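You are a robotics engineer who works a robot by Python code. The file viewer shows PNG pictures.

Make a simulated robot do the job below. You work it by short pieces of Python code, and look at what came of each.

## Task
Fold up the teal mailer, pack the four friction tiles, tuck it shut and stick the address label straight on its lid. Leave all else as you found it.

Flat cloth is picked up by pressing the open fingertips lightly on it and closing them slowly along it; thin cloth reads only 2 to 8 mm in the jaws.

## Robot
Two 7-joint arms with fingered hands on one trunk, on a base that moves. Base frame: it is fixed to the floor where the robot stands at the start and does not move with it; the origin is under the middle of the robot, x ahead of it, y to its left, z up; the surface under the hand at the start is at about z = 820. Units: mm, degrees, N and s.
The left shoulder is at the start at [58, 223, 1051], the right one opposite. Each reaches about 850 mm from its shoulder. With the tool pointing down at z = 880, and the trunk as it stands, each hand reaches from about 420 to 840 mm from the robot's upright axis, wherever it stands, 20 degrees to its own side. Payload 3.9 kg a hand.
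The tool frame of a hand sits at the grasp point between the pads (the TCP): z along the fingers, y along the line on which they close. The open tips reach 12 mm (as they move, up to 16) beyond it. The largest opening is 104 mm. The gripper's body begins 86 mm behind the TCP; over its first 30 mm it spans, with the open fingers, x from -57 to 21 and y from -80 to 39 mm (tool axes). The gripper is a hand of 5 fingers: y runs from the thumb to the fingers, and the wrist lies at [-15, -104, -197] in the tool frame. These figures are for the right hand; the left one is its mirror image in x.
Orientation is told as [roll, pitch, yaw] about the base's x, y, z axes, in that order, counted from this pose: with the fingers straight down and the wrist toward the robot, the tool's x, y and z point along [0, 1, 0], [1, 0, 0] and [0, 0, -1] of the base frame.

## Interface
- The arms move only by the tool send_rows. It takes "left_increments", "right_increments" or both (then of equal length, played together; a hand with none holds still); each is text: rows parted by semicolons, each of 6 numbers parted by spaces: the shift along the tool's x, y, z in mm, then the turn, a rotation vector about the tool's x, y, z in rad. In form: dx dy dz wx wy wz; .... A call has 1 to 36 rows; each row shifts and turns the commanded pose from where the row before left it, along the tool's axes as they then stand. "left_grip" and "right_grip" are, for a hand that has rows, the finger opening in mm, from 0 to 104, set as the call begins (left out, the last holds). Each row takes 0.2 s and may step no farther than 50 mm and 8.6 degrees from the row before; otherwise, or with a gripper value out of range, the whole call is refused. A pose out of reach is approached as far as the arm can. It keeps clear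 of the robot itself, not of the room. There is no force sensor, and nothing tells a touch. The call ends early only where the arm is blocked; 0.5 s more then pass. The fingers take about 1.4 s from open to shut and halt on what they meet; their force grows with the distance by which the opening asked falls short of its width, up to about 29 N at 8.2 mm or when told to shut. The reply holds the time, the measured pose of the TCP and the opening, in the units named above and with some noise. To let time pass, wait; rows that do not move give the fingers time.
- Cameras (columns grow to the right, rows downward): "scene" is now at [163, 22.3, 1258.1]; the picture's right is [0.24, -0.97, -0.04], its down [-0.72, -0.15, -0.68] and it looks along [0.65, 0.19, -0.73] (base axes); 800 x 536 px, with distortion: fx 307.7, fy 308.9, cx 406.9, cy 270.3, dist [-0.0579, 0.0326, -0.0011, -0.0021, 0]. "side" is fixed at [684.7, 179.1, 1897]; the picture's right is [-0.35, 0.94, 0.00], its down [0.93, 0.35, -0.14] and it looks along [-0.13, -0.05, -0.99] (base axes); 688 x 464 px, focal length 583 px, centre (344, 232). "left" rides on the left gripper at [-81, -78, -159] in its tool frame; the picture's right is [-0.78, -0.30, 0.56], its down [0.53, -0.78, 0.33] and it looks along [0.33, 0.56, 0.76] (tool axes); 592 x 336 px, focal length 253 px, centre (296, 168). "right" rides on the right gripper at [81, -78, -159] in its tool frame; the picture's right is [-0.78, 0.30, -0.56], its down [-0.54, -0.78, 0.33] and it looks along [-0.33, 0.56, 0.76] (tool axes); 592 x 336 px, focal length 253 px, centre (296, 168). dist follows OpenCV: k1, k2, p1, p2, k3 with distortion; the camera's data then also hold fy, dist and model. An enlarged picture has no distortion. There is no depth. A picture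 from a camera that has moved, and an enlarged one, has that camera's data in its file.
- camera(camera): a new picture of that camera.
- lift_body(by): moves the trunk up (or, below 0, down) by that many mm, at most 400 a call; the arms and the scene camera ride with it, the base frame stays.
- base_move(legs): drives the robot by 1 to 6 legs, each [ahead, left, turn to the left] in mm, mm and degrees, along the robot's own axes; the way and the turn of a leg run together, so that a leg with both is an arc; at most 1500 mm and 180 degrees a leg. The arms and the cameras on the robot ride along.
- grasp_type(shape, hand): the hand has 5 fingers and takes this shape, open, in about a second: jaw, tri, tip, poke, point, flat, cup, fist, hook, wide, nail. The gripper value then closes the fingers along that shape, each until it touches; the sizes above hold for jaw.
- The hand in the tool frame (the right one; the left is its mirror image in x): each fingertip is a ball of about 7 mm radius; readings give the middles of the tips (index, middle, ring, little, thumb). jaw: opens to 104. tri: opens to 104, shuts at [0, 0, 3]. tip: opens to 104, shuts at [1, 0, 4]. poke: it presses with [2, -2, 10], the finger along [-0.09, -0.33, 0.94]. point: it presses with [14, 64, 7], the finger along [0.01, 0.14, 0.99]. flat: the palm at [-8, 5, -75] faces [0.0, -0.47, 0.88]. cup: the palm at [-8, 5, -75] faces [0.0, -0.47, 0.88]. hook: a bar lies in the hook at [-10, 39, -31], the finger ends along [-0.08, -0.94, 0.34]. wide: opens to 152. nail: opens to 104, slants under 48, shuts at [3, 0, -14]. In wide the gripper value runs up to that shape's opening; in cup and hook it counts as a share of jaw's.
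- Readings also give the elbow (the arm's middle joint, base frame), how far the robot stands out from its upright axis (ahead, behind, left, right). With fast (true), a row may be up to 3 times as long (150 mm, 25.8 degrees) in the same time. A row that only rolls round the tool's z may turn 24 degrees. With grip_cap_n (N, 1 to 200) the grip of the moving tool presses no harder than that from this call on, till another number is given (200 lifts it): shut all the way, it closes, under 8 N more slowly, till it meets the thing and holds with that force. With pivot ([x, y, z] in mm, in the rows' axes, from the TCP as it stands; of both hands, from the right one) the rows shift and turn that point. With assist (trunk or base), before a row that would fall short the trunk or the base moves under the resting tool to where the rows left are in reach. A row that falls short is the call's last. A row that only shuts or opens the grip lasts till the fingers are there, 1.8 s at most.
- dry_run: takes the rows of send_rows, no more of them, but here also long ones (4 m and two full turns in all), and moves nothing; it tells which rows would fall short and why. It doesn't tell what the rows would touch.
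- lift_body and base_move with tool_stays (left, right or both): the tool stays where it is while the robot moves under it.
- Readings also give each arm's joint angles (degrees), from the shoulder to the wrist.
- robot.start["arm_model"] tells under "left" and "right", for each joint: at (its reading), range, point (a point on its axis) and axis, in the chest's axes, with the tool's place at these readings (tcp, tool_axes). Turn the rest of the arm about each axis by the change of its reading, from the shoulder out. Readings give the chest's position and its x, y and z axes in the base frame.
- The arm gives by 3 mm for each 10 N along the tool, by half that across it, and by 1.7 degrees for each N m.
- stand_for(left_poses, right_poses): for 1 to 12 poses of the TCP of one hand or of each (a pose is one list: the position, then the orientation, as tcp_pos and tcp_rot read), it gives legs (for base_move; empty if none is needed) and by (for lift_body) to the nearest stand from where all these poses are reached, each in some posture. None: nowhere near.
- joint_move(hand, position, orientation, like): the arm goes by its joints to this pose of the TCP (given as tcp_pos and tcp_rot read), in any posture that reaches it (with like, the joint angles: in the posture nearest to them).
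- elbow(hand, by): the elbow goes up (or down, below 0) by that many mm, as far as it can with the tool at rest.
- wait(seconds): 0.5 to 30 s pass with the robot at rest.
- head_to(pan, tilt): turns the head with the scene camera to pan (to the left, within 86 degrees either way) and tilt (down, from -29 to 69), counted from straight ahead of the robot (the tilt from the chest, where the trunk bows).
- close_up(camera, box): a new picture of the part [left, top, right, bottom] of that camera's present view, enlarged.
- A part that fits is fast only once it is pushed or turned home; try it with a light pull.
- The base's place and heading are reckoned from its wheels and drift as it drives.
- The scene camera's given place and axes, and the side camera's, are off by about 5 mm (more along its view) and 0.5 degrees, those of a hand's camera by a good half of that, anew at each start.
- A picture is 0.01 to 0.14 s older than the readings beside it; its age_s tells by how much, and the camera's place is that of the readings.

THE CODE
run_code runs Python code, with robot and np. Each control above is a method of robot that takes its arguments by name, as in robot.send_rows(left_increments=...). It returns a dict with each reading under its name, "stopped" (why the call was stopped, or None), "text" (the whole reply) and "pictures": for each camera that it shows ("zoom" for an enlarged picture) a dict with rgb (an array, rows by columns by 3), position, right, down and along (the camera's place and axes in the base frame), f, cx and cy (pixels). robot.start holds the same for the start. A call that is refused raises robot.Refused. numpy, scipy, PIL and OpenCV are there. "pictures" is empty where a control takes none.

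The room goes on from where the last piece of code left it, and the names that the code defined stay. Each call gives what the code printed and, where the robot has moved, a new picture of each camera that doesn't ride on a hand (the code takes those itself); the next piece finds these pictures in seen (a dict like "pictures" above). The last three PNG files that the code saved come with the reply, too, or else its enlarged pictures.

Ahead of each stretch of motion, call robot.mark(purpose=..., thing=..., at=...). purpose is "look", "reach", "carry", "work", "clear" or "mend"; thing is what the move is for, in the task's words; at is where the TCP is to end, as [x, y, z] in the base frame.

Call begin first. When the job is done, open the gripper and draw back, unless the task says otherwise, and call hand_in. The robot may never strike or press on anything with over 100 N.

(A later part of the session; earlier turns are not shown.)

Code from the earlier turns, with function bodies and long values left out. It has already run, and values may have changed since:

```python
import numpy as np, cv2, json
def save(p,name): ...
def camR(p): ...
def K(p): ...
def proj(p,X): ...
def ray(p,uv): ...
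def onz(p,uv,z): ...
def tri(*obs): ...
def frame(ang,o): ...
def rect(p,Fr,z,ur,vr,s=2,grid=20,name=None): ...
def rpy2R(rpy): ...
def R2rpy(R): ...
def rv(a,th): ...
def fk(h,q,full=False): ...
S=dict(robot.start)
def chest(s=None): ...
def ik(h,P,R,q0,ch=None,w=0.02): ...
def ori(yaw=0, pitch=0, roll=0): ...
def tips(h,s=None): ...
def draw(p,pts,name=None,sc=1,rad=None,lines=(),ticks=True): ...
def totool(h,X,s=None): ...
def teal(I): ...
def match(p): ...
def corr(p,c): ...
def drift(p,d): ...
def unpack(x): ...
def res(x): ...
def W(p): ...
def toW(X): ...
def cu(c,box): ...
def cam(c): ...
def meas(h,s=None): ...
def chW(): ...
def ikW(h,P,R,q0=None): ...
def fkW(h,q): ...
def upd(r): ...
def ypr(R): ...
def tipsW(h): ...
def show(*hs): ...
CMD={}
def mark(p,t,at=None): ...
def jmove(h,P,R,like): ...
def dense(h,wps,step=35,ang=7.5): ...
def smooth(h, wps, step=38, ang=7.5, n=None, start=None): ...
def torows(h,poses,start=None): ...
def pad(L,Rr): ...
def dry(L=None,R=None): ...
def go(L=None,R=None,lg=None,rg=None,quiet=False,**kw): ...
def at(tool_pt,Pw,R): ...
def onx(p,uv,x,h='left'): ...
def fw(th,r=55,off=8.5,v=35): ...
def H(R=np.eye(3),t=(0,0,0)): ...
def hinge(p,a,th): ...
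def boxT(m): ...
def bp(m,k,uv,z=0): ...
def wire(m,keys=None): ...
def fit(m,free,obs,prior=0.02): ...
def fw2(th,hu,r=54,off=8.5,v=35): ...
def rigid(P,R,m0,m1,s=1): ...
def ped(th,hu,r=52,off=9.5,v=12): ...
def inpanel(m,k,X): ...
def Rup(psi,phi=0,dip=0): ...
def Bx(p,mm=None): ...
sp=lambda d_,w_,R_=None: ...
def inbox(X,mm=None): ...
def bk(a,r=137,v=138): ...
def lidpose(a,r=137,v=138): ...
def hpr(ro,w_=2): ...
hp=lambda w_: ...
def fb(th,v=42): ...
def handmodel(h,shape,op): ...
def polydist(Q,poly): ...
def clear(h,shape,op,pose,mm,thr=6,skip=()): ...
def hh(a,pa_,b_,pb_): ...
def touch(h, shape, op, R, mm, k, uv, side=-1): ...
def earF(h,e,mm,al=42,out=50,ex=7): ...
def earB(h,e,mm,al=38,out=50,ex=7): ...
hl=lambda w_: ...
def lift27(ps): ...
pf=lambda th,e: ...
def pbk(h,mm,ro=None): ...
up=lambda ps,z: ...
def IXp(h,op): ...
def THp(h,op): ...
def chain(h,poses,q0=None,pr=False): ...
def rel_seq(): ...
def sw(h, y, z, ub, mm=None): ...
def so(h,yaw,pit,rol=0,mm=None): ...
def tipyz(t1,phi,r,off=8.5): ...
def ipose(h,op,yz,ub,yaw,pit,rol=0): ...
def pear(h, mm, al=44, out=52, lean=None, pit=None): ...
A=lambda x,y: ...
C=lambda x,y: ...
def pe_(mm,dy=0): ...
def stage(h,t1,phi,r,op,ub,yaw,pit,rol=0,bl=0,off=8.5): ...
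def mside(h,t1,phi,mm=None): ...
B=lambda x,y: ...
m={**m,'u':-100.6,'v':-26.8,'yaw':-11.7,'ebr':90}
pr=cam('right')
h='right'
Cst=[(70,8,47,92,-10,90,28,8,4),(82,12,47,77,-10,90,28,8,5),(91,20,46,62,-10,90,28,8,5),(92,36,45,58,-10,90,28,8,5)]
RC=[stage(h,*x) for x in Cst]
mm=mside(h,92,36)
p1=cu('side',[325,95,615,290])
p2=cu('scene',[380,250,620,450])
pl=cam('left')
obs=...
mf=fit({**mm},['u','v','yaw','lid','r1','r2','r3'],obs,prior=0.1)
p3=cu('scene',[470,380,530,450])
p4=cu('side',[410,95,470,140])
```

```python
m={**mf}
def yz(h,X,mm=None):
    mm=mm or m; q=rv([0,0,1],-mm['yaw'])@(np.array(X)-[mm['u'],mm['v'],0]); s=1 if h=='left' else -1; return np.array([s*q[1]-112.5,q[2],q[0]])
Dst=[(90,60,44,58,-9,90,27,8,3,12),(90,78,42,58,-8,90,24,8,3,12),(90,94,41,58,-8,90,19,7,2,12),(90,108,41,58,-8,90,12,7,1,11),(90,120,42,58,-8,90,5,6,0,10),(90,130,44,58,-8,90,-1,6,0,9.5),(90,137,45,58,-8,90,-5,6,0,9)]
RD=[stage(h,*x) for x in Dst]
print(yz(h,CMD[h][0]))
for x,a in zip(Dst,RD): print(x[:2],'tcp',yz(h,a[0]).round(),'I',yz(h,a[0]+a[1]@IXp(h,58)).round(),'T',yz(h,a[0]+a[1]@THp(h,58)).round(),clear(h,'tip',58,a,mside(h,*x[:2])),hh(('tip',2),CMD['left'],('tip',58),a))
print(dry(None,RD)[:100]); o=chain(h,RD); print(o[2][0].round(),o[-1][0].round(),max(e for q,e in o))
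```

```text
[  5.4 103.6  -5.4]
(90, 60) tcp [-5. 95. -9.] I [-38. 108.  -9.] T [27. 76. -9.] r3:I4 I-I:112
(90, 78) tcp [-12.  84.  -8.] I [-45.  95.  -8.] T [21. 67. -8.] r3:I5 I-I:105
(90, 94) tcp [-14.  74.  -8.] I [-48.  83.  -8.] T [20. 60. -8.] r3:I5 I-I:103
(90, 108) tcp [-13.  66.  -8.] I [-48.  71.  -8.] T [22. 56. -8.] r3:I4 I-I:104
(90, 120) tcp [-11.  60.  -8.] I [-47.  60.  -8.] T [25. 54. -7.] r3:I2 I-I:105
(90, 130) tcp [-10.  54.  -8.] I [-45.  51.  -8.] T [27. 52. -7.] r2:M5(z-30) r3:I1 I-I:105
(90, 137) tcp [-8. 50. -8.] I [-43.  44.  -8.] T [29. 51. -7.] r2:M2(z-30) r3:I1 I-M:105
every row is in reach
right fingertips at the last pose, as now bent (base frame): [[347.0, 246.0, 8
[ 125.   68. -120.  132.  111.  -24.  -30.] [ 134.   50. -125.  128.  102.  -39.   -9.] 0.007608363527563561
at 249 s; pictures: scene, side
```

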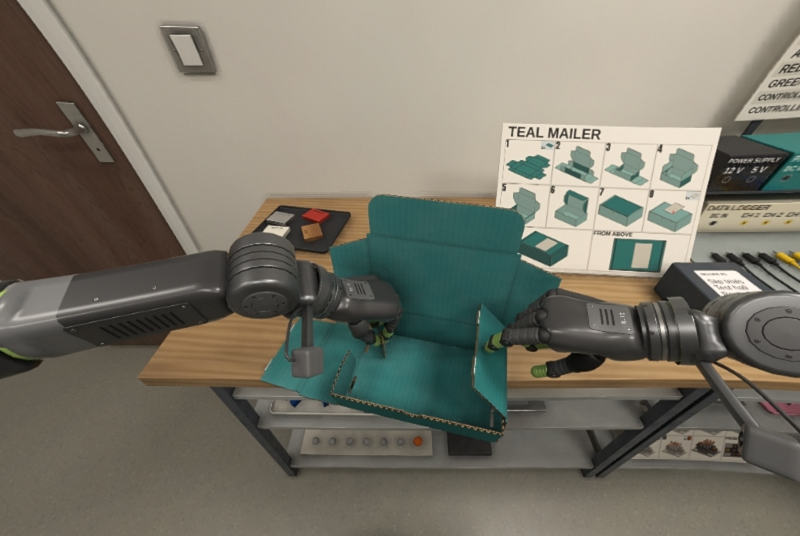

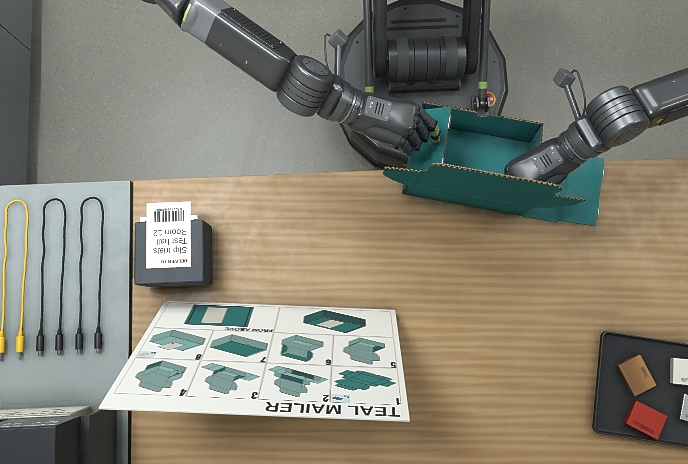

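```python
Dst=[(90,60,43,48,-9,90,27,8,3,12),(90,78,40,46,-8,90,24,8,3,12),(90,94,38,46,-8,90,19,7,2,12),(90,108,39,46,-8,90,12,7,1,11),(90,120,41,46,-8,90,5,6,0,10),(90,130,43,46,-8,90,-1,6,0,9.5),(90,136,44,46,-8,90,-5,6,0,9)]
RD=[stage(h,*x) for x in Dst]
for x,a in zip(Dst,RD): print(x[:2],'tcp',yz(h,a[0]).round(),'I',yz(h,a[0]+a[1]@IXp(h,46)).round(),'T',yz(h,a[0]+a[1]@THp(h,46)).round(),clear(h,'tip',46,a,mside(h,*x[:2])))
mark('work','teal mailer: roll the right inner wall over the ears',RD[-1][0]); go(None,RD,rg=46); show('left')
mm=mside(h,90,136)
print([yz(h,x).round(1) for x in tipsW(h)])
p1=cu('side',[365,95,555,225]); p2=cu('scene',[400,300,580,450])
draw(p1,[],'a.png',sc=1.3,lines=wire(mm));draw(p2,tips('right')[[0,4]],'b.png',sc=1.3,rad=7,lines=wire(mm))
pr=cu('right',[150,40,450,330]); draw(pr,[],'c.png',sc=1.6)
```

```text
(90, 60) tcp [-8. 96. -9.] I [-36. 107.  -9.] T [18. 80. -9.] r3:I4
(90, 78) tcp [-15.  86.  -8.] I [-43.  95.  -8.] T [12. 71. -8.] r1:T3 r2:T3 r3:I5
(90, 94) tcp [-16.  76.  -8.] I [-45.  83.  -8.] T [12. 64. -8.] efr:T6 r1:T3 r2:T4 r3:I5
(90, 108) tcp [-17.  68.  -8.] I [-46.  71.  -8.] T [13. 59. -8.] efr:T6 r1:T4 r2:T5(z-4) r3:I4
(90, 120) tcp [-16.  61.  -8.] I [-46.  60.  -8.] T [14. 55. -8.] r1:T5 r3:I2
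(90, 130) tcp [-15.  55.  -8.] I [-44.  51.  -8.] T [16. 53. -8.] r3:I2
(90, 136) tcp [-13.  52.  -8.] I [-43.  46.  -8.] T [17. 52. -8.] r3:I1
right P[-130.9 -114.7   59.3] ypr[76.9 -3.7 -6.2] open 45.9 q[ 134   50 -124  128  102  -39   -8] err[1.  4.2 7.8] [ 1.2 -0.5 -0.2]
    tips I [-123.1  -85.2   55.1] M [-127.5 -115.6  112.8] R [-113.4 -120.3  121.5] L [-102.3 -123.7  129.3] T [-136.9 -143.3   59. ]
left P[-58.7  47.9  44.6] ypr[-66.7   5.4   7.8] open 0.0 q[ 98  45 -88 118  76 -50   8] err[-2.4  2.1  5.5] [-0.1 -0.5  0.2]
    tips I [-57.1  42.1  41.1] M [-61.2  55.6 102.8] R [-48.9  64.6 112.7] L [-39.1  71.1 119.2] T [-62.4  53.8  41. ]
[array([-48.1,  55.1,  -6.8]), array([-17.6, 112.8,  -4.3]), array([-16.2, 121.5,  10.5]), array([-15.2, 129.3,  22. ]), array([11.6, 59. , -7.3])]
at 250 s; pictures: scene, side, a.png, b.png, c.png
```

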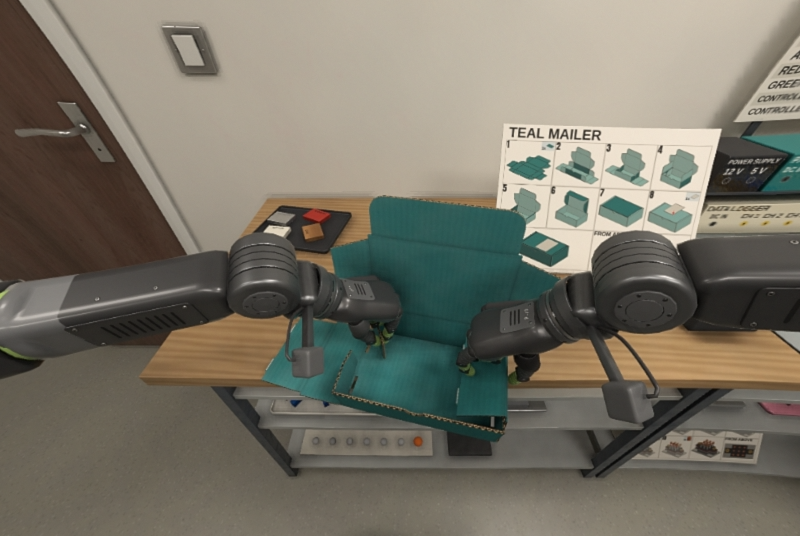

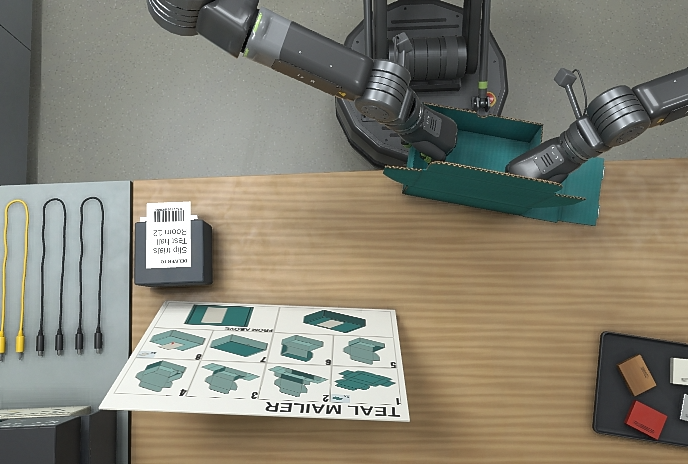

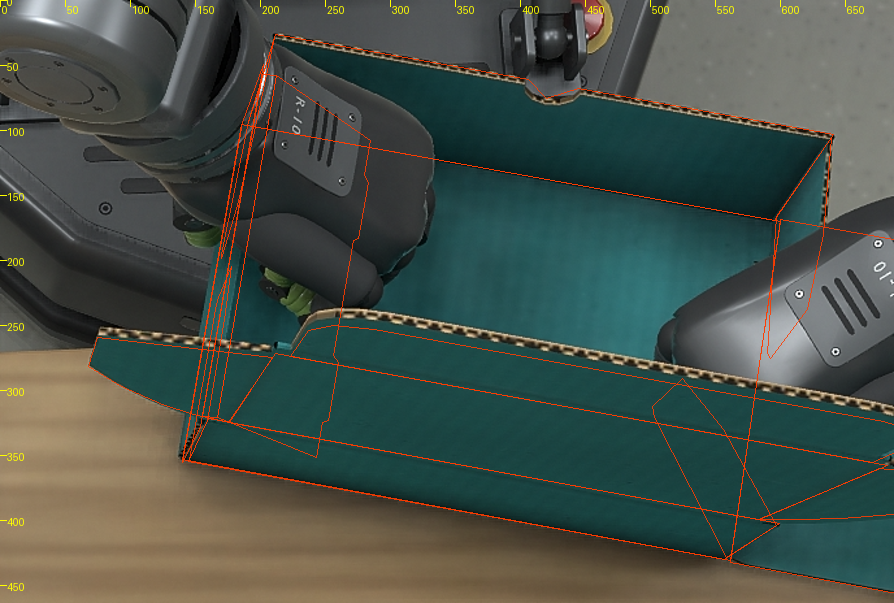

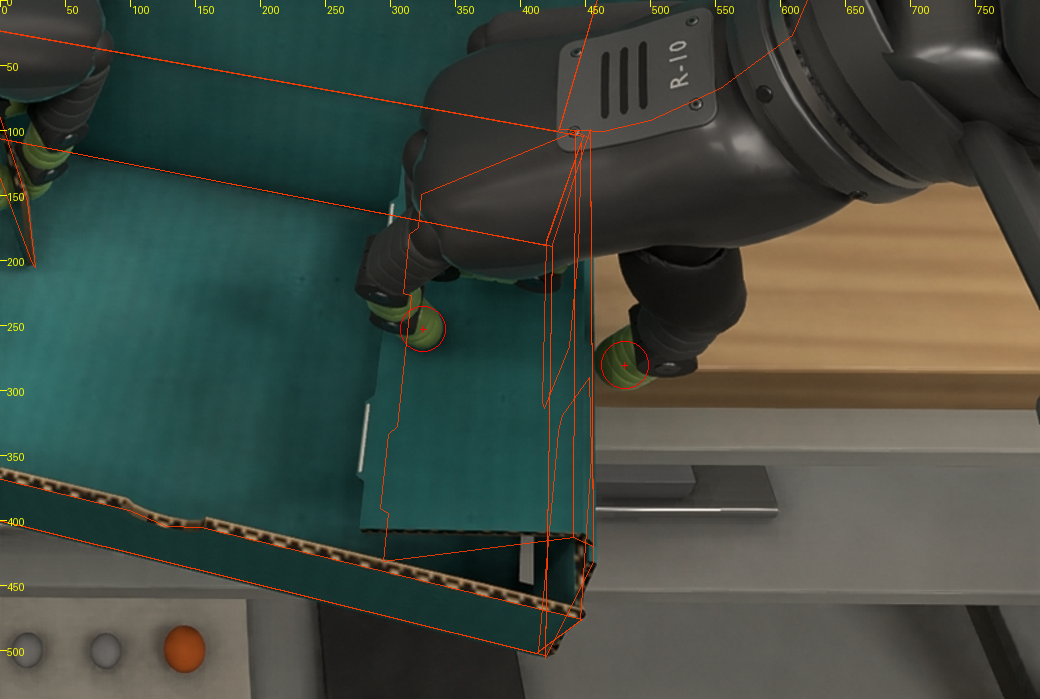

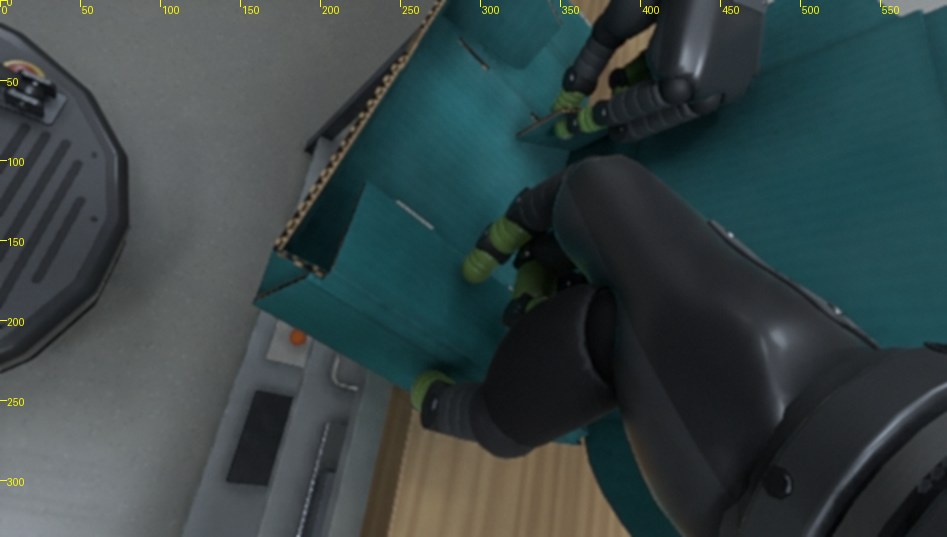

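```python
def wp(h,y,z,ub,pit,rol=6): return (sw(h,y,z,ub),so(h,90,pit,rol))
RE=[wp(h,-10,59,-8,-9),wp(h,-5,60,-8,-12),wp(h,-3,60,-8,-14),wp(h,-3,59,-8,-14),wp(h,-3,58,-8,-14)]
mark('work','teal mailer: press the right inner wall out against the ears',RE[-1][0]); go(None,RE,rg=0,grip_cap_n=28); show('left')
print([yz(h,x).round(1) for x in tipsW(h)])
mm=mside(h,90,180)
p2=cu('scene',[440,330,560,450]);draw(p2,tips('right')[[0,4]],'b.png',sc=1.3,rad=7,lines=wire(mm,['r1','r3','base']))
pr=cu('right',[200,80,400,260]); draw(pr,[],'c.png',sc=1.6)
pl=cu('left',[220,0,520,130]); draw(pl,[],'a.png',sc=2)
```

```text
right P[-132.7 -125.    64.6] ypr[ 76.9 -12.7  -6.5] open 49.3 q[ 136   45 -124  126  105  -47   -7] err[1.6 3.9 6.6] [ 1.2 -0.8 -0.1]
    tips I [-123.2  -90.    52.6] M [-127.8 -119.5  112.2] R [-113.  -123.9  121.9] L [-103.1 -125.1  130.4] T [-137.5 -150.2   68.2]
left P[-58.9  47.4  44.3] ypr[-66.7   5.3   7.5] open 0.0 q[ 98  45 -88 118  76 -50   8] err[-2.6  1.6  5.2] [-0.1 -0.1  0.1]
    tips I [-57.3  41.7  40.8] M [-61.1  55.1 102.6] R [-48.7  64.2 112.3] L [-38.9  70.7 118.8] T [-62.6  53.4  40.7]
[array([-43.4,  52.6,  -5.8]), array([-13.7, 112.2,  -3.8]), array([-12.6, 121.9,  11.7]), array([-13.7, 130.4,  21.6]), array([18.5, 68.2, -6.3])]
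at 253 s; pictures: scene, side, b.png, c.png, a.png
```

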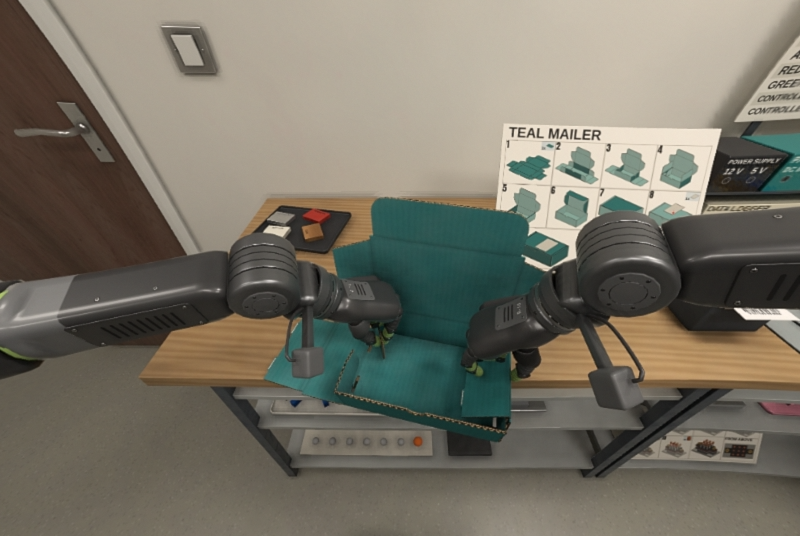

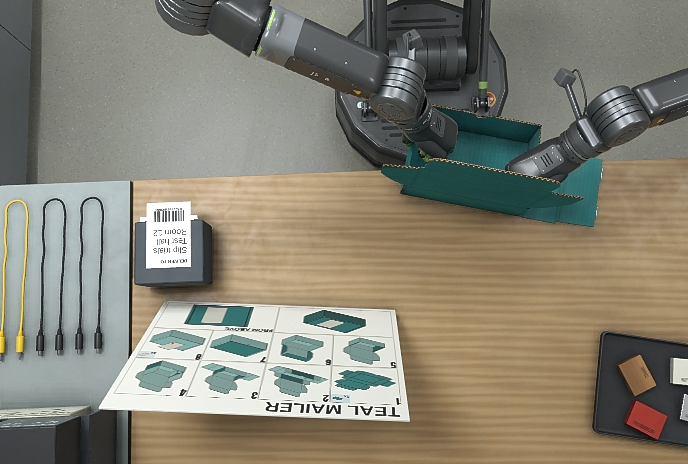

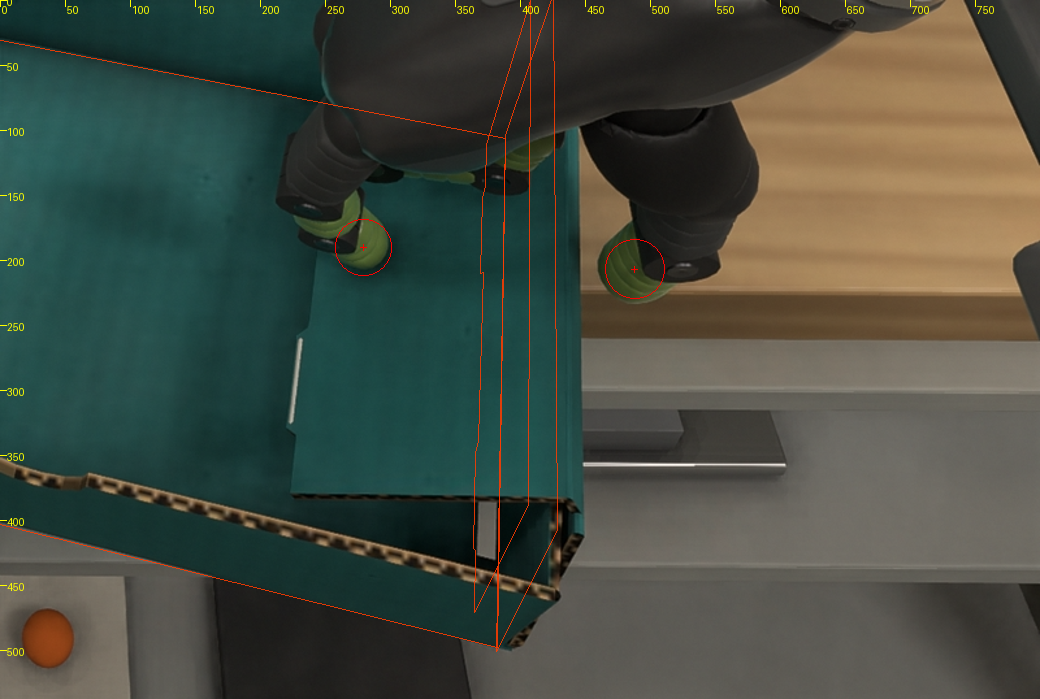

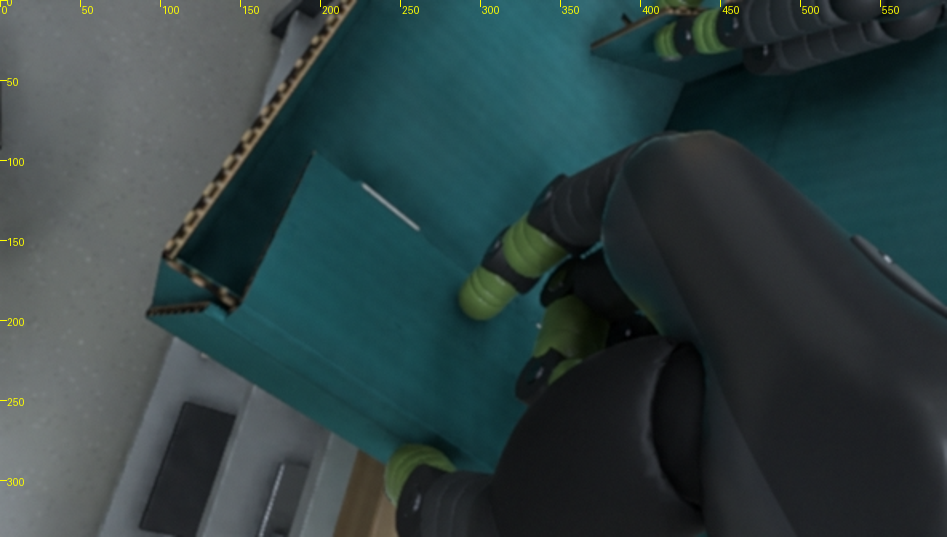

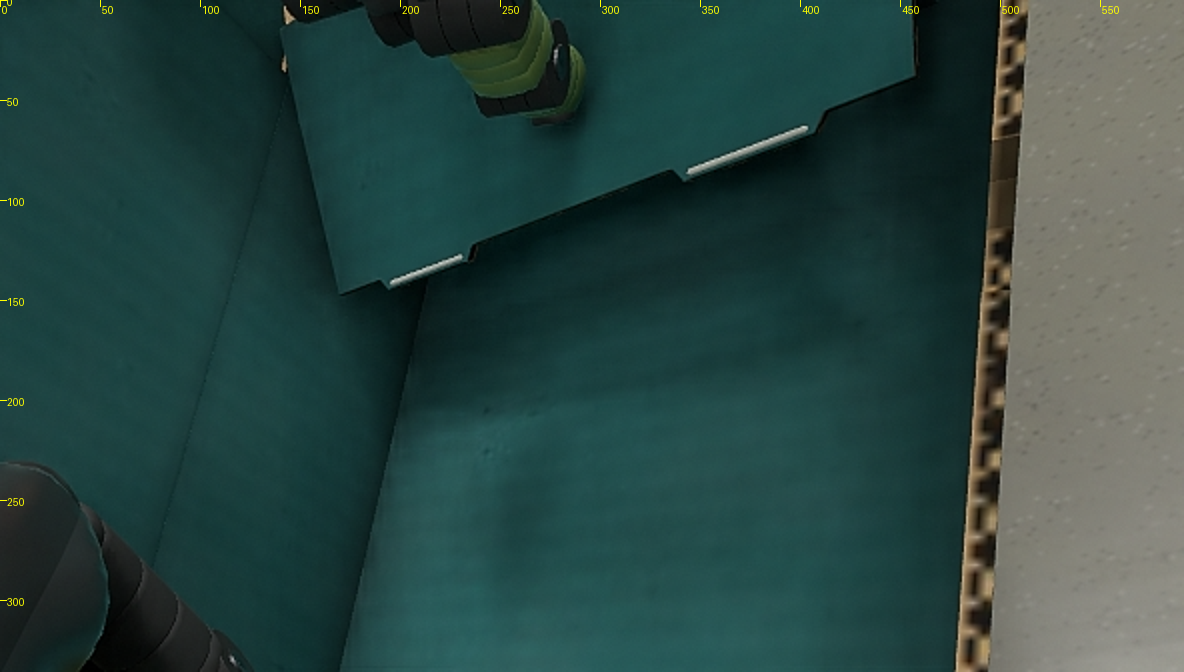

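```python
X=tri([p2,pr],[np.array([500,180])/1.3,np.array([535,385])/1.6]) if 0 else None
pa=cu('right',[225,130,285,200]); draw(pa,[],'a.png',sc=2.2)
pb=cu('left',[270,0,330,45]); draw(pb,[],'b.png',sc=2)
pc=cu('scene',[485,400,525,445]); draw(pc,[],'c.png',sc=1.5)
```

```text
at 253 s; pictures: a.png, b.png, c.png
```

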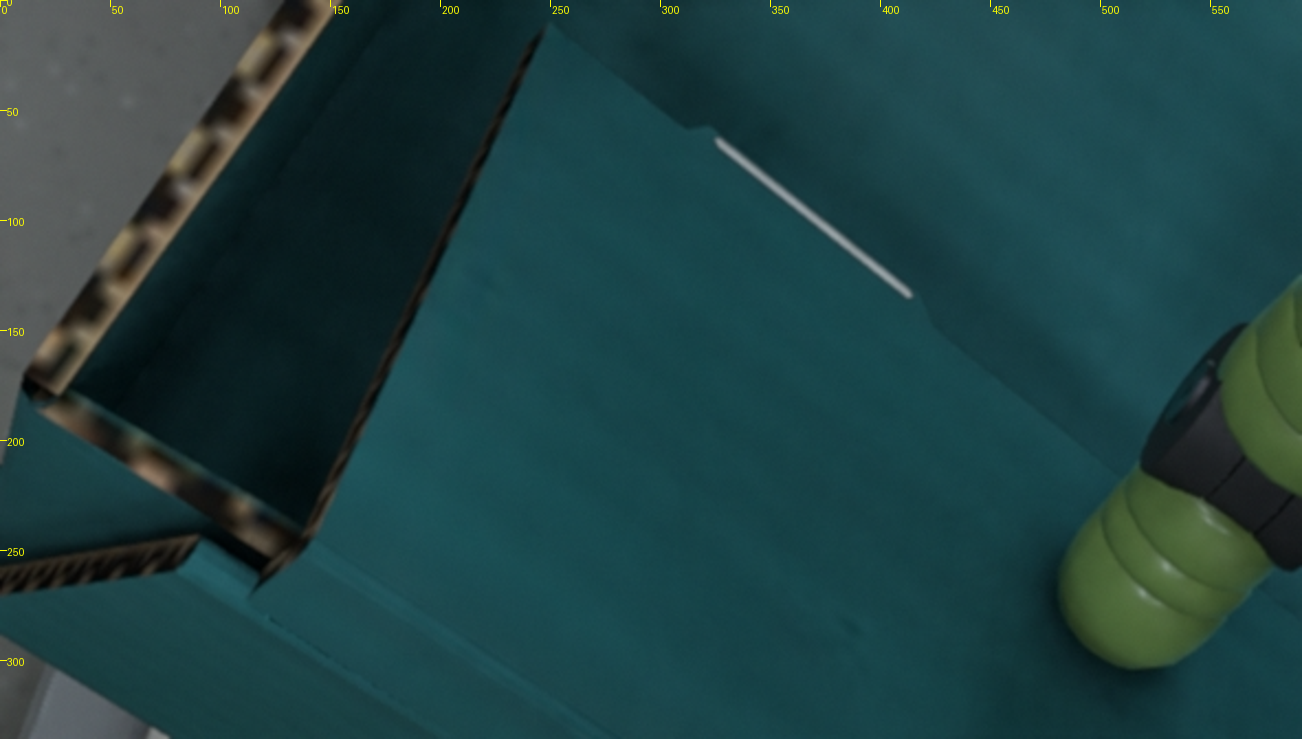

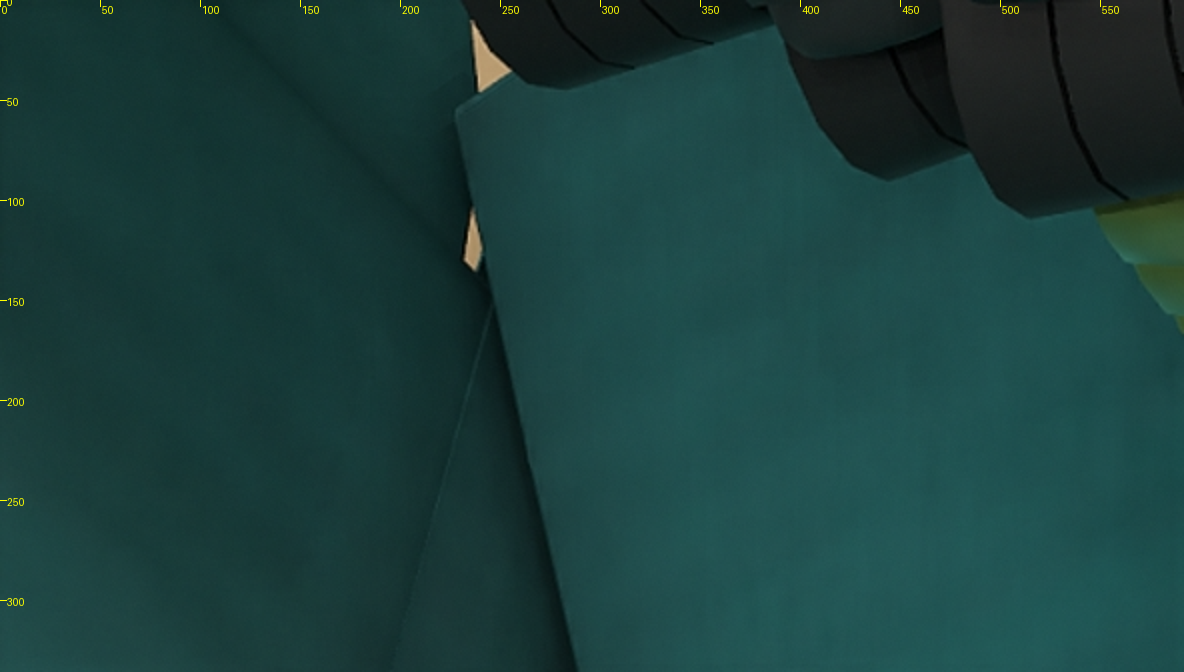

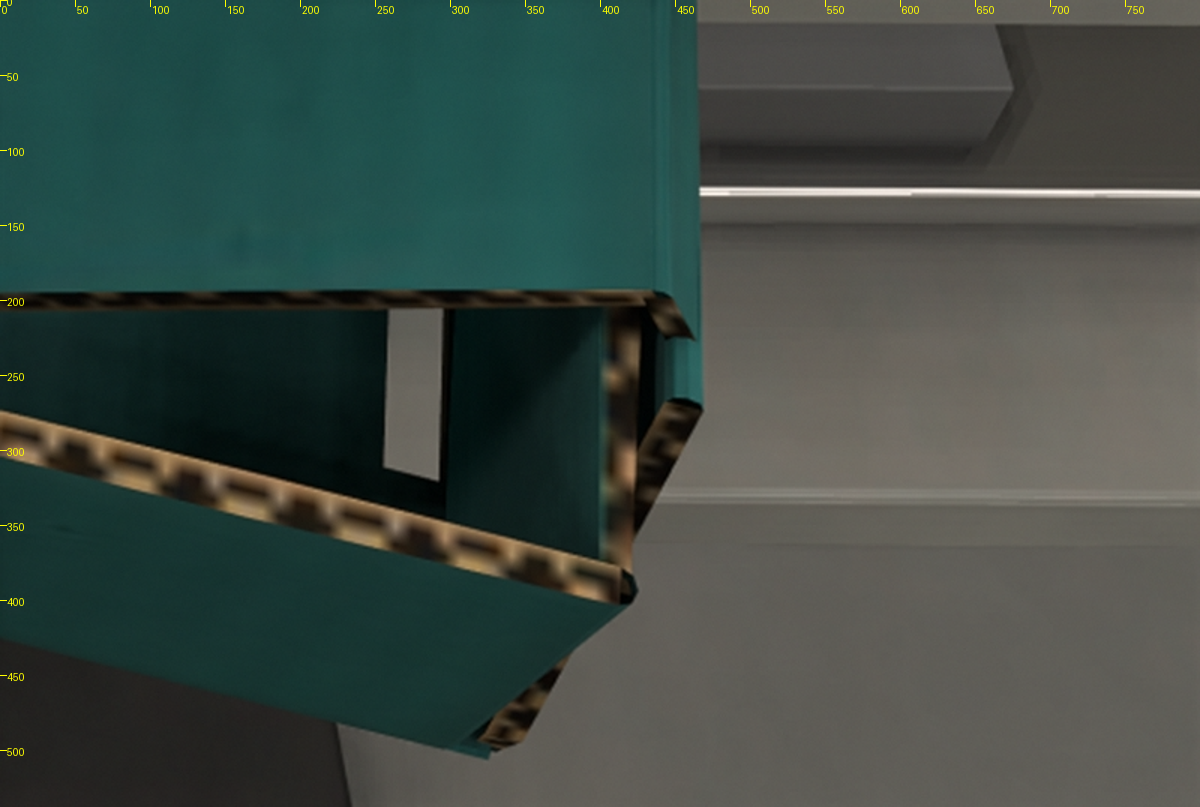

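```python
N=lambda x,y,s:np.array([x,y])/s
def T2(*o):
    X,e=tri(*o); return yz('right',toW(X)).round(1),e
print('outer top',T2((pa,N(190,555,2.2)),(pc,N(686,405,1.5))))
print('hinge3',T2((pa,N(308,535,2.2)),(pc,N(652,298,1.5))))
print('spine start',T2((pa,N(258,585,2.2)),(pc,N(686,335,1.5))))
print('panel corner',T2((pa,N(547,25,2.2)),(p2,N(292,495,1.3))))
print('front wall corner',T2((pa,N(42,380,2.2)),(pc,N(620,585,1.5))))
print('base corner',T2((pr,N(150,315,1.6)),(pc,N(500,742,1.5))))
print('knuckle',T2((pr,N(538,383,1.6)),(p2,N(500,178,1.3))))
print('index',T2((pr,N(479,299,1.6)),(p2,N(365,246,1.3))))
obs=[(pa,'r1',(-73,-180.5),N(190,555,2.2)),(pc,'r1',(-73,-180.5),N(686,405,1.5)),(pa,'r3',(-69,-186.5),N(308,535,2.2)),(pc,'r3',(-69,-186.5),N(652,298,1.5)),(pa,'r3',(-66.5,-251.5),N(547,25,2.2)),(p2,'r3',(-66.5,-251.5),N(292,495,1.3)),(pa,'f',(-139,-110),N(42,380,2.2)),(pc,'f',(-139,-110),N(620,585,1.5)),(pc,'r1',(-73,-112.5),N(500,742,1.5)),(pr,'r1',(-73,-112.5),N(150,315,1.6))]
mf=fit(mside(h,86,130),['u','v','w','f','r1','r2','r3'],obs,prior=0.005)
```

```text
outer top (array([  4.1,  68.4, -72.8]), [0.2, 0.2])
hinge3 (array([  0.6,  74.5, -68.9]), [0.3, 0.3])
spine start (array([  3.8,  70.2, -68.8]), [0.3, 0.3])
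panel corner (array([-53. ,  36.7, -64.8]), [0.9, 0.9])
front wall corner (array([ -0.1,  67.2, -85.5]), [0.2, 0.2])
base corner (array([  3.1,   6.4, -72.6]), [0.2, 0.2])
knuckle (array([-17.3,  92.3,  -4.8]), [0.3, 0.3])
index (array([-42.8,  51.5,  -5.1]), [0.4, 0.4])
{'u': -101.9, 'v': -26.7, 'w': 1.3, 'f': 77.8, 'r1': 88.6, 'r2': 38.2, 'r3': 87.5} res [1.1 0.9 0.9 0.2 0.8 1.5 0.3 0.4 2.  0.8]
at 253 s; pictures: none, as the robot has not moved
```

```python
m={**m,'u':-101.9,'v':-26.5,'f':77.8,'r1':88.6,'r2':38,'r3':87.5}
print([yz(h,x).round(1) for x in tipsW(h)[[0,4]]])
def two(h,op,I,Tdir_yaw,pit,rol=0):
    # index tip at side-wall coords I=(y,z,ub)
    return ipose(h,op,I[:2],I[2],Tdir_yaw,pit,rol)
q=np.array(S['right_joint angles'])
for op,I,yaw,pit,rol in [(84,(-43,56,-5),60,-15,4),(84,(-43,56,-5),35,-18,2),(84,(-43,56,-5),16,-12,0),(84,(-43,56,-5),14,-2,0),(66,(-43,56,-5),16,-2,0),(66,(-43,56,-5),16,-2,-15),(66,(-30,48,-5),8,-7,-15),(66,(-15,44,-5),0,-10,-15),(66,(-15,44,-5),0,-10,10)]:
    ps=two(h,op,I,yaw,pit,rol); q,e=ikW(h,*ps,q); print(op,I,yaw,pit,rol,'T',yz(h,ps[0]+ps[1]@THp(h,op)).round(),q.round(),round(e,1),'wrist',yz(h,ps[0]+ps[1]@[-15,-104,-197]).round(),dry(None,smooth(h,[ps]))[:90].replace('\n',' '))
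```

```text
[array([-45.8,  52.6,  -6.6]), array([16.1, 68.2, -7.1])]
84 (-43, 56, -5) 60 -15 4 T [ 39.  82. -51.] [ 143.   42. -127.  131.   95.  -50.   35.] 0.0 wrist [ 40. 289. -51.] every row is in reach right fingertips at the last pose, as now bent (base frame): [[348.0
84 (-43, 56, -5) 35 -18 2 T [ 11.  87. -81.] [ 146.   34. -127.  131.   95.  -54.   67.] 0.0 wrist [ 12. 293. -68.] every row is in reach right fingertips at the last pose, as now bent (base frame): [[341.0
84 (-43, 56, -5) 16 -12 0 T [-16.  77. -97.] [ 147.   29. -127.  136.   85.  -58.  100.] 0.0 wrist [   2.  283. -104.] every row is in reach right fingertips at the last pose, as now bent (base frame): [[337.0
84 (-43, 56, -5) 14 -2 0 T [ -19.   60. -100.] [ 145.   26. -126.  144.   69.  -64.  119.] 0.0 wrist [   7.  261. -142.] every row is in reach right fingertips at the last pose, as now bent (base frame): [[336.0
66 (-43, 56, -5) 16 -2 0 T [-20.  59. -82.] [ 145.   28. -127.  142.   68.  -62.  115.] 0.0 wrist [  10.  261. -132.] every row is in reach right fingertips at the last pose, as now bent (base frame): [[345.0
66 (-43, 56, -5) 16 -2 -15 T [-20.  59. -82.] [ 138.   43. -126.  144.   60.  -55.  113.] 6.8 wrist [  59.  250. -118.] right hand would fall short: row 11 (row 11: joint 4 at its end (1 is at the shoulder); sh
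66 (-30, 48, -5) 8 -7 -15 T [-18.  58. -84.] [ 138.   43. -125.  144.   65.  -59.  119.] 2.0 wrist [  53.  253. -114.] right hand would fall short: row 13 (row 13: joint 4 at its end (1 is at the shoulder); sh
66 (-15, 44, -5) 0 -10 -15 T [-14.  58. -84.] [ 138.   43. -125.  144.   69.  -63.  125.] 1.2 wrist [  52.  255. -113.] right hand would fall short: row 14 (row 14: joint 4 at its end (1 is at the shoulder); sh
66 (-15, 44, -5) 0 -10 10 T [-14.  58. -84.] [ 139.   23. -121.  133.   87.  -76.  113.] 0.0 wrist [ -34.  265. -112.] every row is in reach right fingertips at the last pose, as now bent (base frame): [[348.0
at 253 s; pictures: scene, side
```

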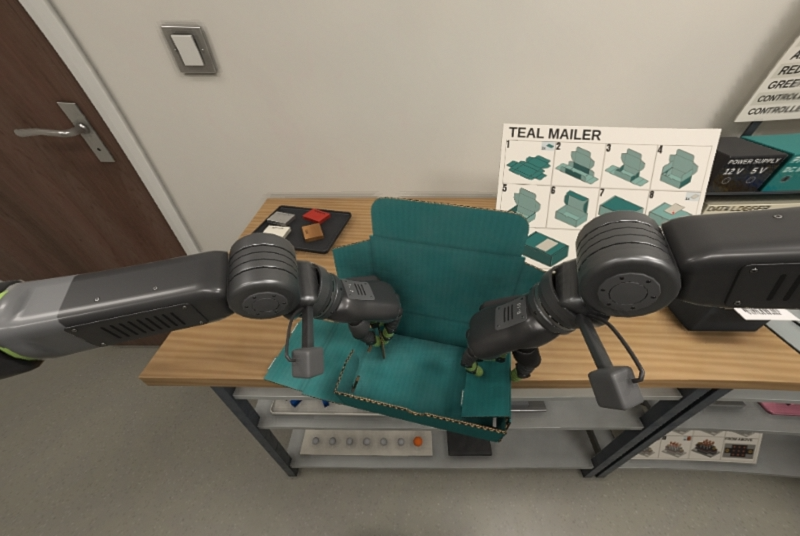

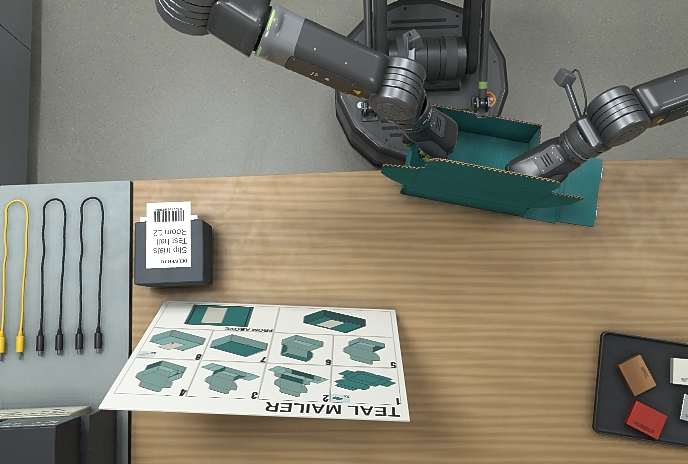

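```python
I0=(-42,58,-6)
R1=[two(h,52,(-43,52,-6),90,-14,6),two(h,56,(-42.5,56,-6),90,-14,6),two(h,56,I0,90,-14,6)]
ops=[70,84]+[84]*10
ys=[86,79,71.5,64,56.5,49,41.5,34,26.5,20,16,15]; pits=[-14,-14,-14,-15,-16,-17,-18,-18,-16,-12,-6,0]; rols=np.linspace(6,12,12)
R2=[two(h,o,I0,y,p,r) for o,y,p,r in zip(ops,ys,pits,rols)]
R3=[two(h,o,I0,y,0,12) for o,y in ((72,15.5),(65,16),(65,16))]
mm={**m,'r2':38,'r3':79}
for o,a in zip([52,56,56]+ops+[72,65,65],R1+R2+R3): print(o,'T',yz(h,a[0]+a[1]@THp(h,o)).round(),clear(h,'tip',o,a,mm),hh(('tip',2),CMD['left'],('tip',o),a))
for f in (84,87,90): print(f,clear(h,'tip',65,R3[-1],{**mm,'f':f}))
print(dry(None,R1+R2+R3)[:100]); o=chain(h,R1+R2+R3); print(o[-4][0].round(),o[-1][0].round(),max(e for q,e in o))
```

```text
52 T [21. 69. -6.] r3:I-6 I-M:91
56 T [25. 74. -6.] r3:I-7 I-M:95
56 T [26. 76. -6.] r3:I-5 I-M:95
70 T [ 39.  79. -11.] r3:I-5 I-M:102
84 T [ 51.  82. -23.] r3:I-5 I-I:107
84 T [ 48.  82. -35.] r3:I-5 I-I:105
84 T [ 43.  84. -47.] r3:I-5 I-I:103
84 T [ 37.  86. -57.] r3:I-5 I-I:100
84 T [ 29.  87. -67.] r3:I-5 I-I:96
84 T [ 20.  89. -75.] r3:I-5 I-I:92
84 T [ 10.  89. -83.] r3:I-5 cam-cam:86
84 T [  0.  86. -90.] r3:I-5 cam-cam:71
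84 T [ -9.  79. -96.] r3:I-5 cam-cam:59
84 T [-15.  69. -99.] f:T4 r3:I-5 cam-cam:53
84 T [ -16.   59. -100.] f:T2(z-10) r3:I-5 cam-cam:56
72 T [-18.  59. -89.] f:T-7(z-4) r3:I-5 cam-cam:54
65 T [-20.  59. -82.] f:T-7 r3:I-5 cam-cam:53
65 T [-20.  59. -82.] f:T-7 r3:I-5 cam-cam:53
84 f:T-7(z-4) r3:I-5
87 f:T-3(z-10) r3:I-5
90 f:T-0(z-10) r3:I-5
every row is in reach
right fingertips at the last pose, as now bent (base frame): [[344.0, 234.0, 8
[ 149.   13. -126.  141.   76.  -67.  118.] [ 149.   14. -127.  140.   75.  -66.  116.] 0.004500904669835706
at 253 s; pictures: scene, side
```

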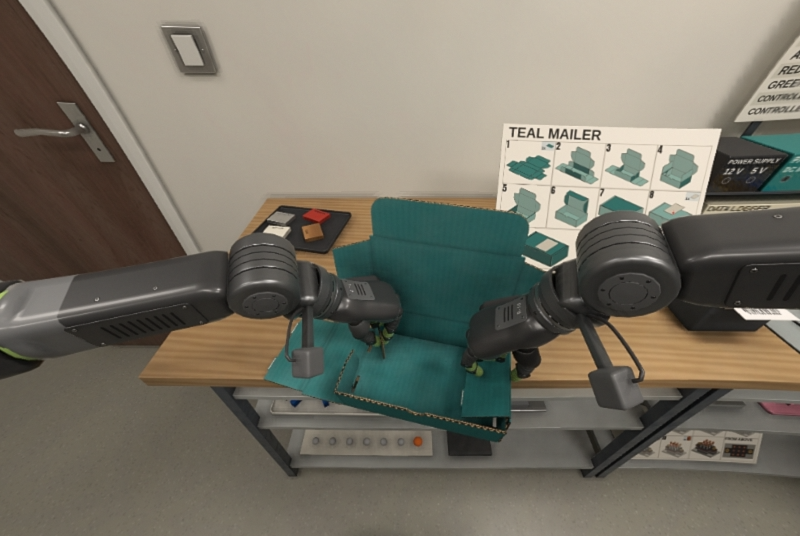

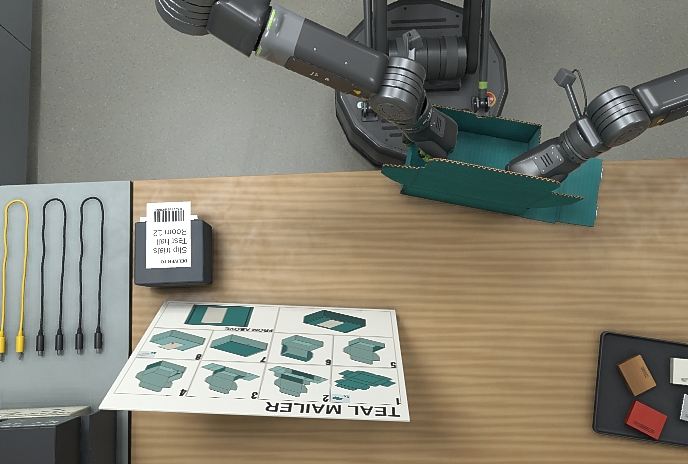

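```python
I0=(-42,64,-6)
R1=[two(h,52,(-43,55,-6),90,-13,6),two(h,56,(-42.5,61,-6),90,-12,6),two(h,56,I0,90,-11,6)]
pits=[-10,-9,-9,-9,-10,-12,-13,-14,-13,-9,-3,3]; rols=np.linspace(6,16,12); ys=[86,79,71.5,64,56.5,49,41.5,34,26.5,20,16,15]
ops=[70,84]+[86]*10
R2=[two(h,o,I0,y,p,r) for o,y,p,r in zip(ops,ys,pits,rols)]
R3=[two(h,o,I0,y,3.5,16) for o,y in ((73,15.5),(66,16),(66,16))]
for o,a in zip(ops+[73,66,66],R2+R3): print(o,'T',yz(h,a[0]+a[1]@THp(h,o)).round(),clear(h,'tip',o,a,mm),hh(('tip',2),CMD['left'],('tip',o),a))
t=dry(None,R1+R2+R3); print(t[:100]); o=chain(h,R1+R2+R3); print(o[-4][0].round(),o[-1][0].round(),max(e for q,e in o)); assert t.startswith('every')
mark('mend','teal mailer: stand the front wall upright, its ear blocks the side wall',R2[-1][0])
go(None,R1,rg=56,grip_cap_n=20)
print([yz(h,x).round(1) for x in tipsW(h)[[0,4]]])
p2=cu('scene',[440,330,560,450]);draw(p2,tips('right')[[0,4]],'b.png',sc=1.3,rad=7,lines=wire(mm,['r1','r3','base','f']))
```

```text
70 T [ 40.  79. -11.] r3:I0 I-I:106
84 T [ 53.  80. -24.] r3:I0 I-I:109
86 T [ 52.  80. -37.] r3:I0 I-I:109
86 T [ 47.  80. -48.] r3:I0 I-I:107
86 T [ 40.  82. -60.] r3:I0 I-I:104
86 T [ 32.  85. -69.] r3:I0 I-I:101
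86 T [ 23.  87. -78.] r3:I0 I-I:97
86 T [ 13.  89. -86.] r3:I0 cam-cam:90
86 T [  2.  87. -93.] r3:I0 cam-cam:71
86 T [ -8.  80. -98.] r3:I0 cam-cam:57
86 T [ -14.   70. -102.] r3:I0 cam-cam:50
86 T [ -16.   59. -102.] f:T5(z-10) r3:I0 cam-cam:54
73 T [-18.  59. -90.] f:T-6(z-4) r3:I0 cam-cam:51
66 T [-20.  60. -83.] f:T-7 r3:I0 cam-cam:50
66 T [-20.  60. -83.] f:T-7 r3:I0 cam-cam:50
every row is in reach
right fingertips at the last pose, as now bent (base frame): [[343.0, 234.0, 8
[ 146.   11. -122.  141.   76.  -75.  119.] [ 146.   12. -124.  140.   74.  -75.  118.] 0.005899069574182879
right P[-128.8 -126.6   74.1] ypr[ 77.  -11.1  -6.1] open 59.5 q[ 137   47 -122  126  106  -47   -9] err[ 1.9 -0.2  0.6] [-0.1 -0.1 -0.1]
    tips I [-119.7  -91.6   63.2] M [-123.9 -122.4  121.9] R [-109.1 -126.6  132.9] L [ -99.2 -128.5  139.9] T [-136.8 -162.6   77.8]
[array([-45. ,  63.2,  -2.8]), array([27.9, 77.8, -3.7])]
at 254 s; pictures: scene, side, b.png
```

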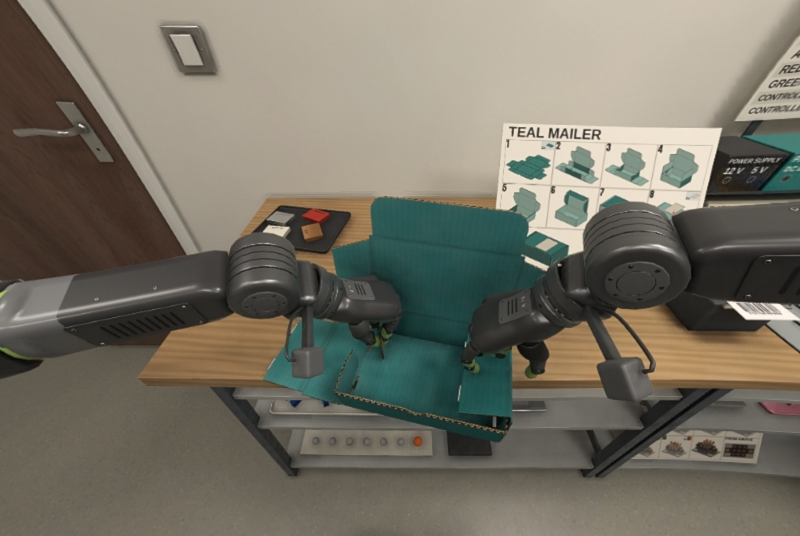

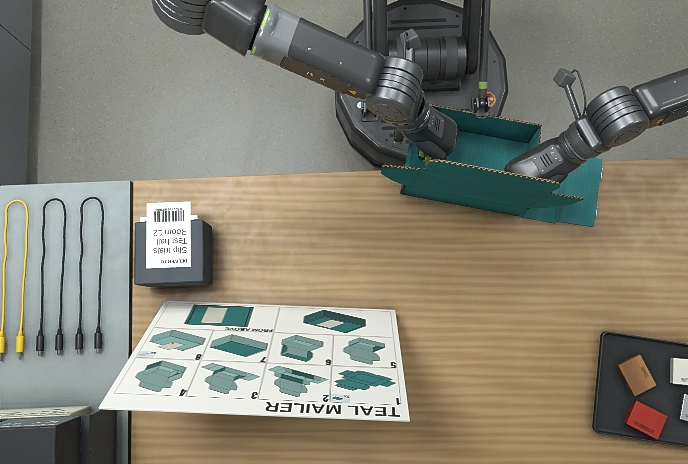

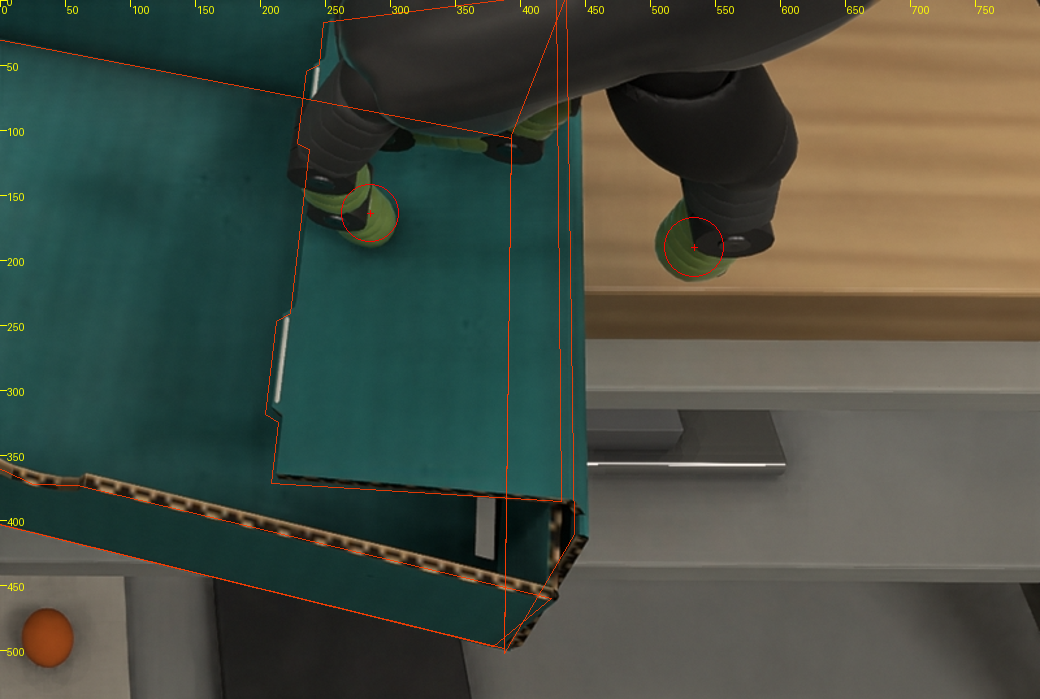

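```python
go(None,R2,rg=86)
print([yz(h,x).round(1) for x in tipsW(h)[[0,4]]])
p2=cu('scene',[420,320,580,470]);draw(p2,tips('right')[[0,4]],'b.png',sc=1.3,rad=7,lines=wire(mm,['r1','r3','base','f']))
pr=cu('right',[200,60,420,330]); draw(pr,tips('right')[[0,4]],'c.png',sc=1.8,rad=7,lines=wire(mm,['r3','f']))
```

```text
right P[-172.8  -93.7   65. ] ypr[  2.2   2.9 -15.8] open 88.0 q[ 146   12 -121  142   77  -76  119] err[-0.1  2.1  0.8] [0.2 0.1 0.1]
    tips I [-125.   -93.4   63. ] M [-179.5  -89.6  112.6] R [-182.5 -103.1  125.5] L [-183.6 -111.9  134. ] T [-223.2  -95.8   59.5]
[array([-42.1,  63. ,  -7.6]), array([ -17.9,   59.5, -102.8])]
at 257 s; pictures: scene, side, b.png, c.png
```

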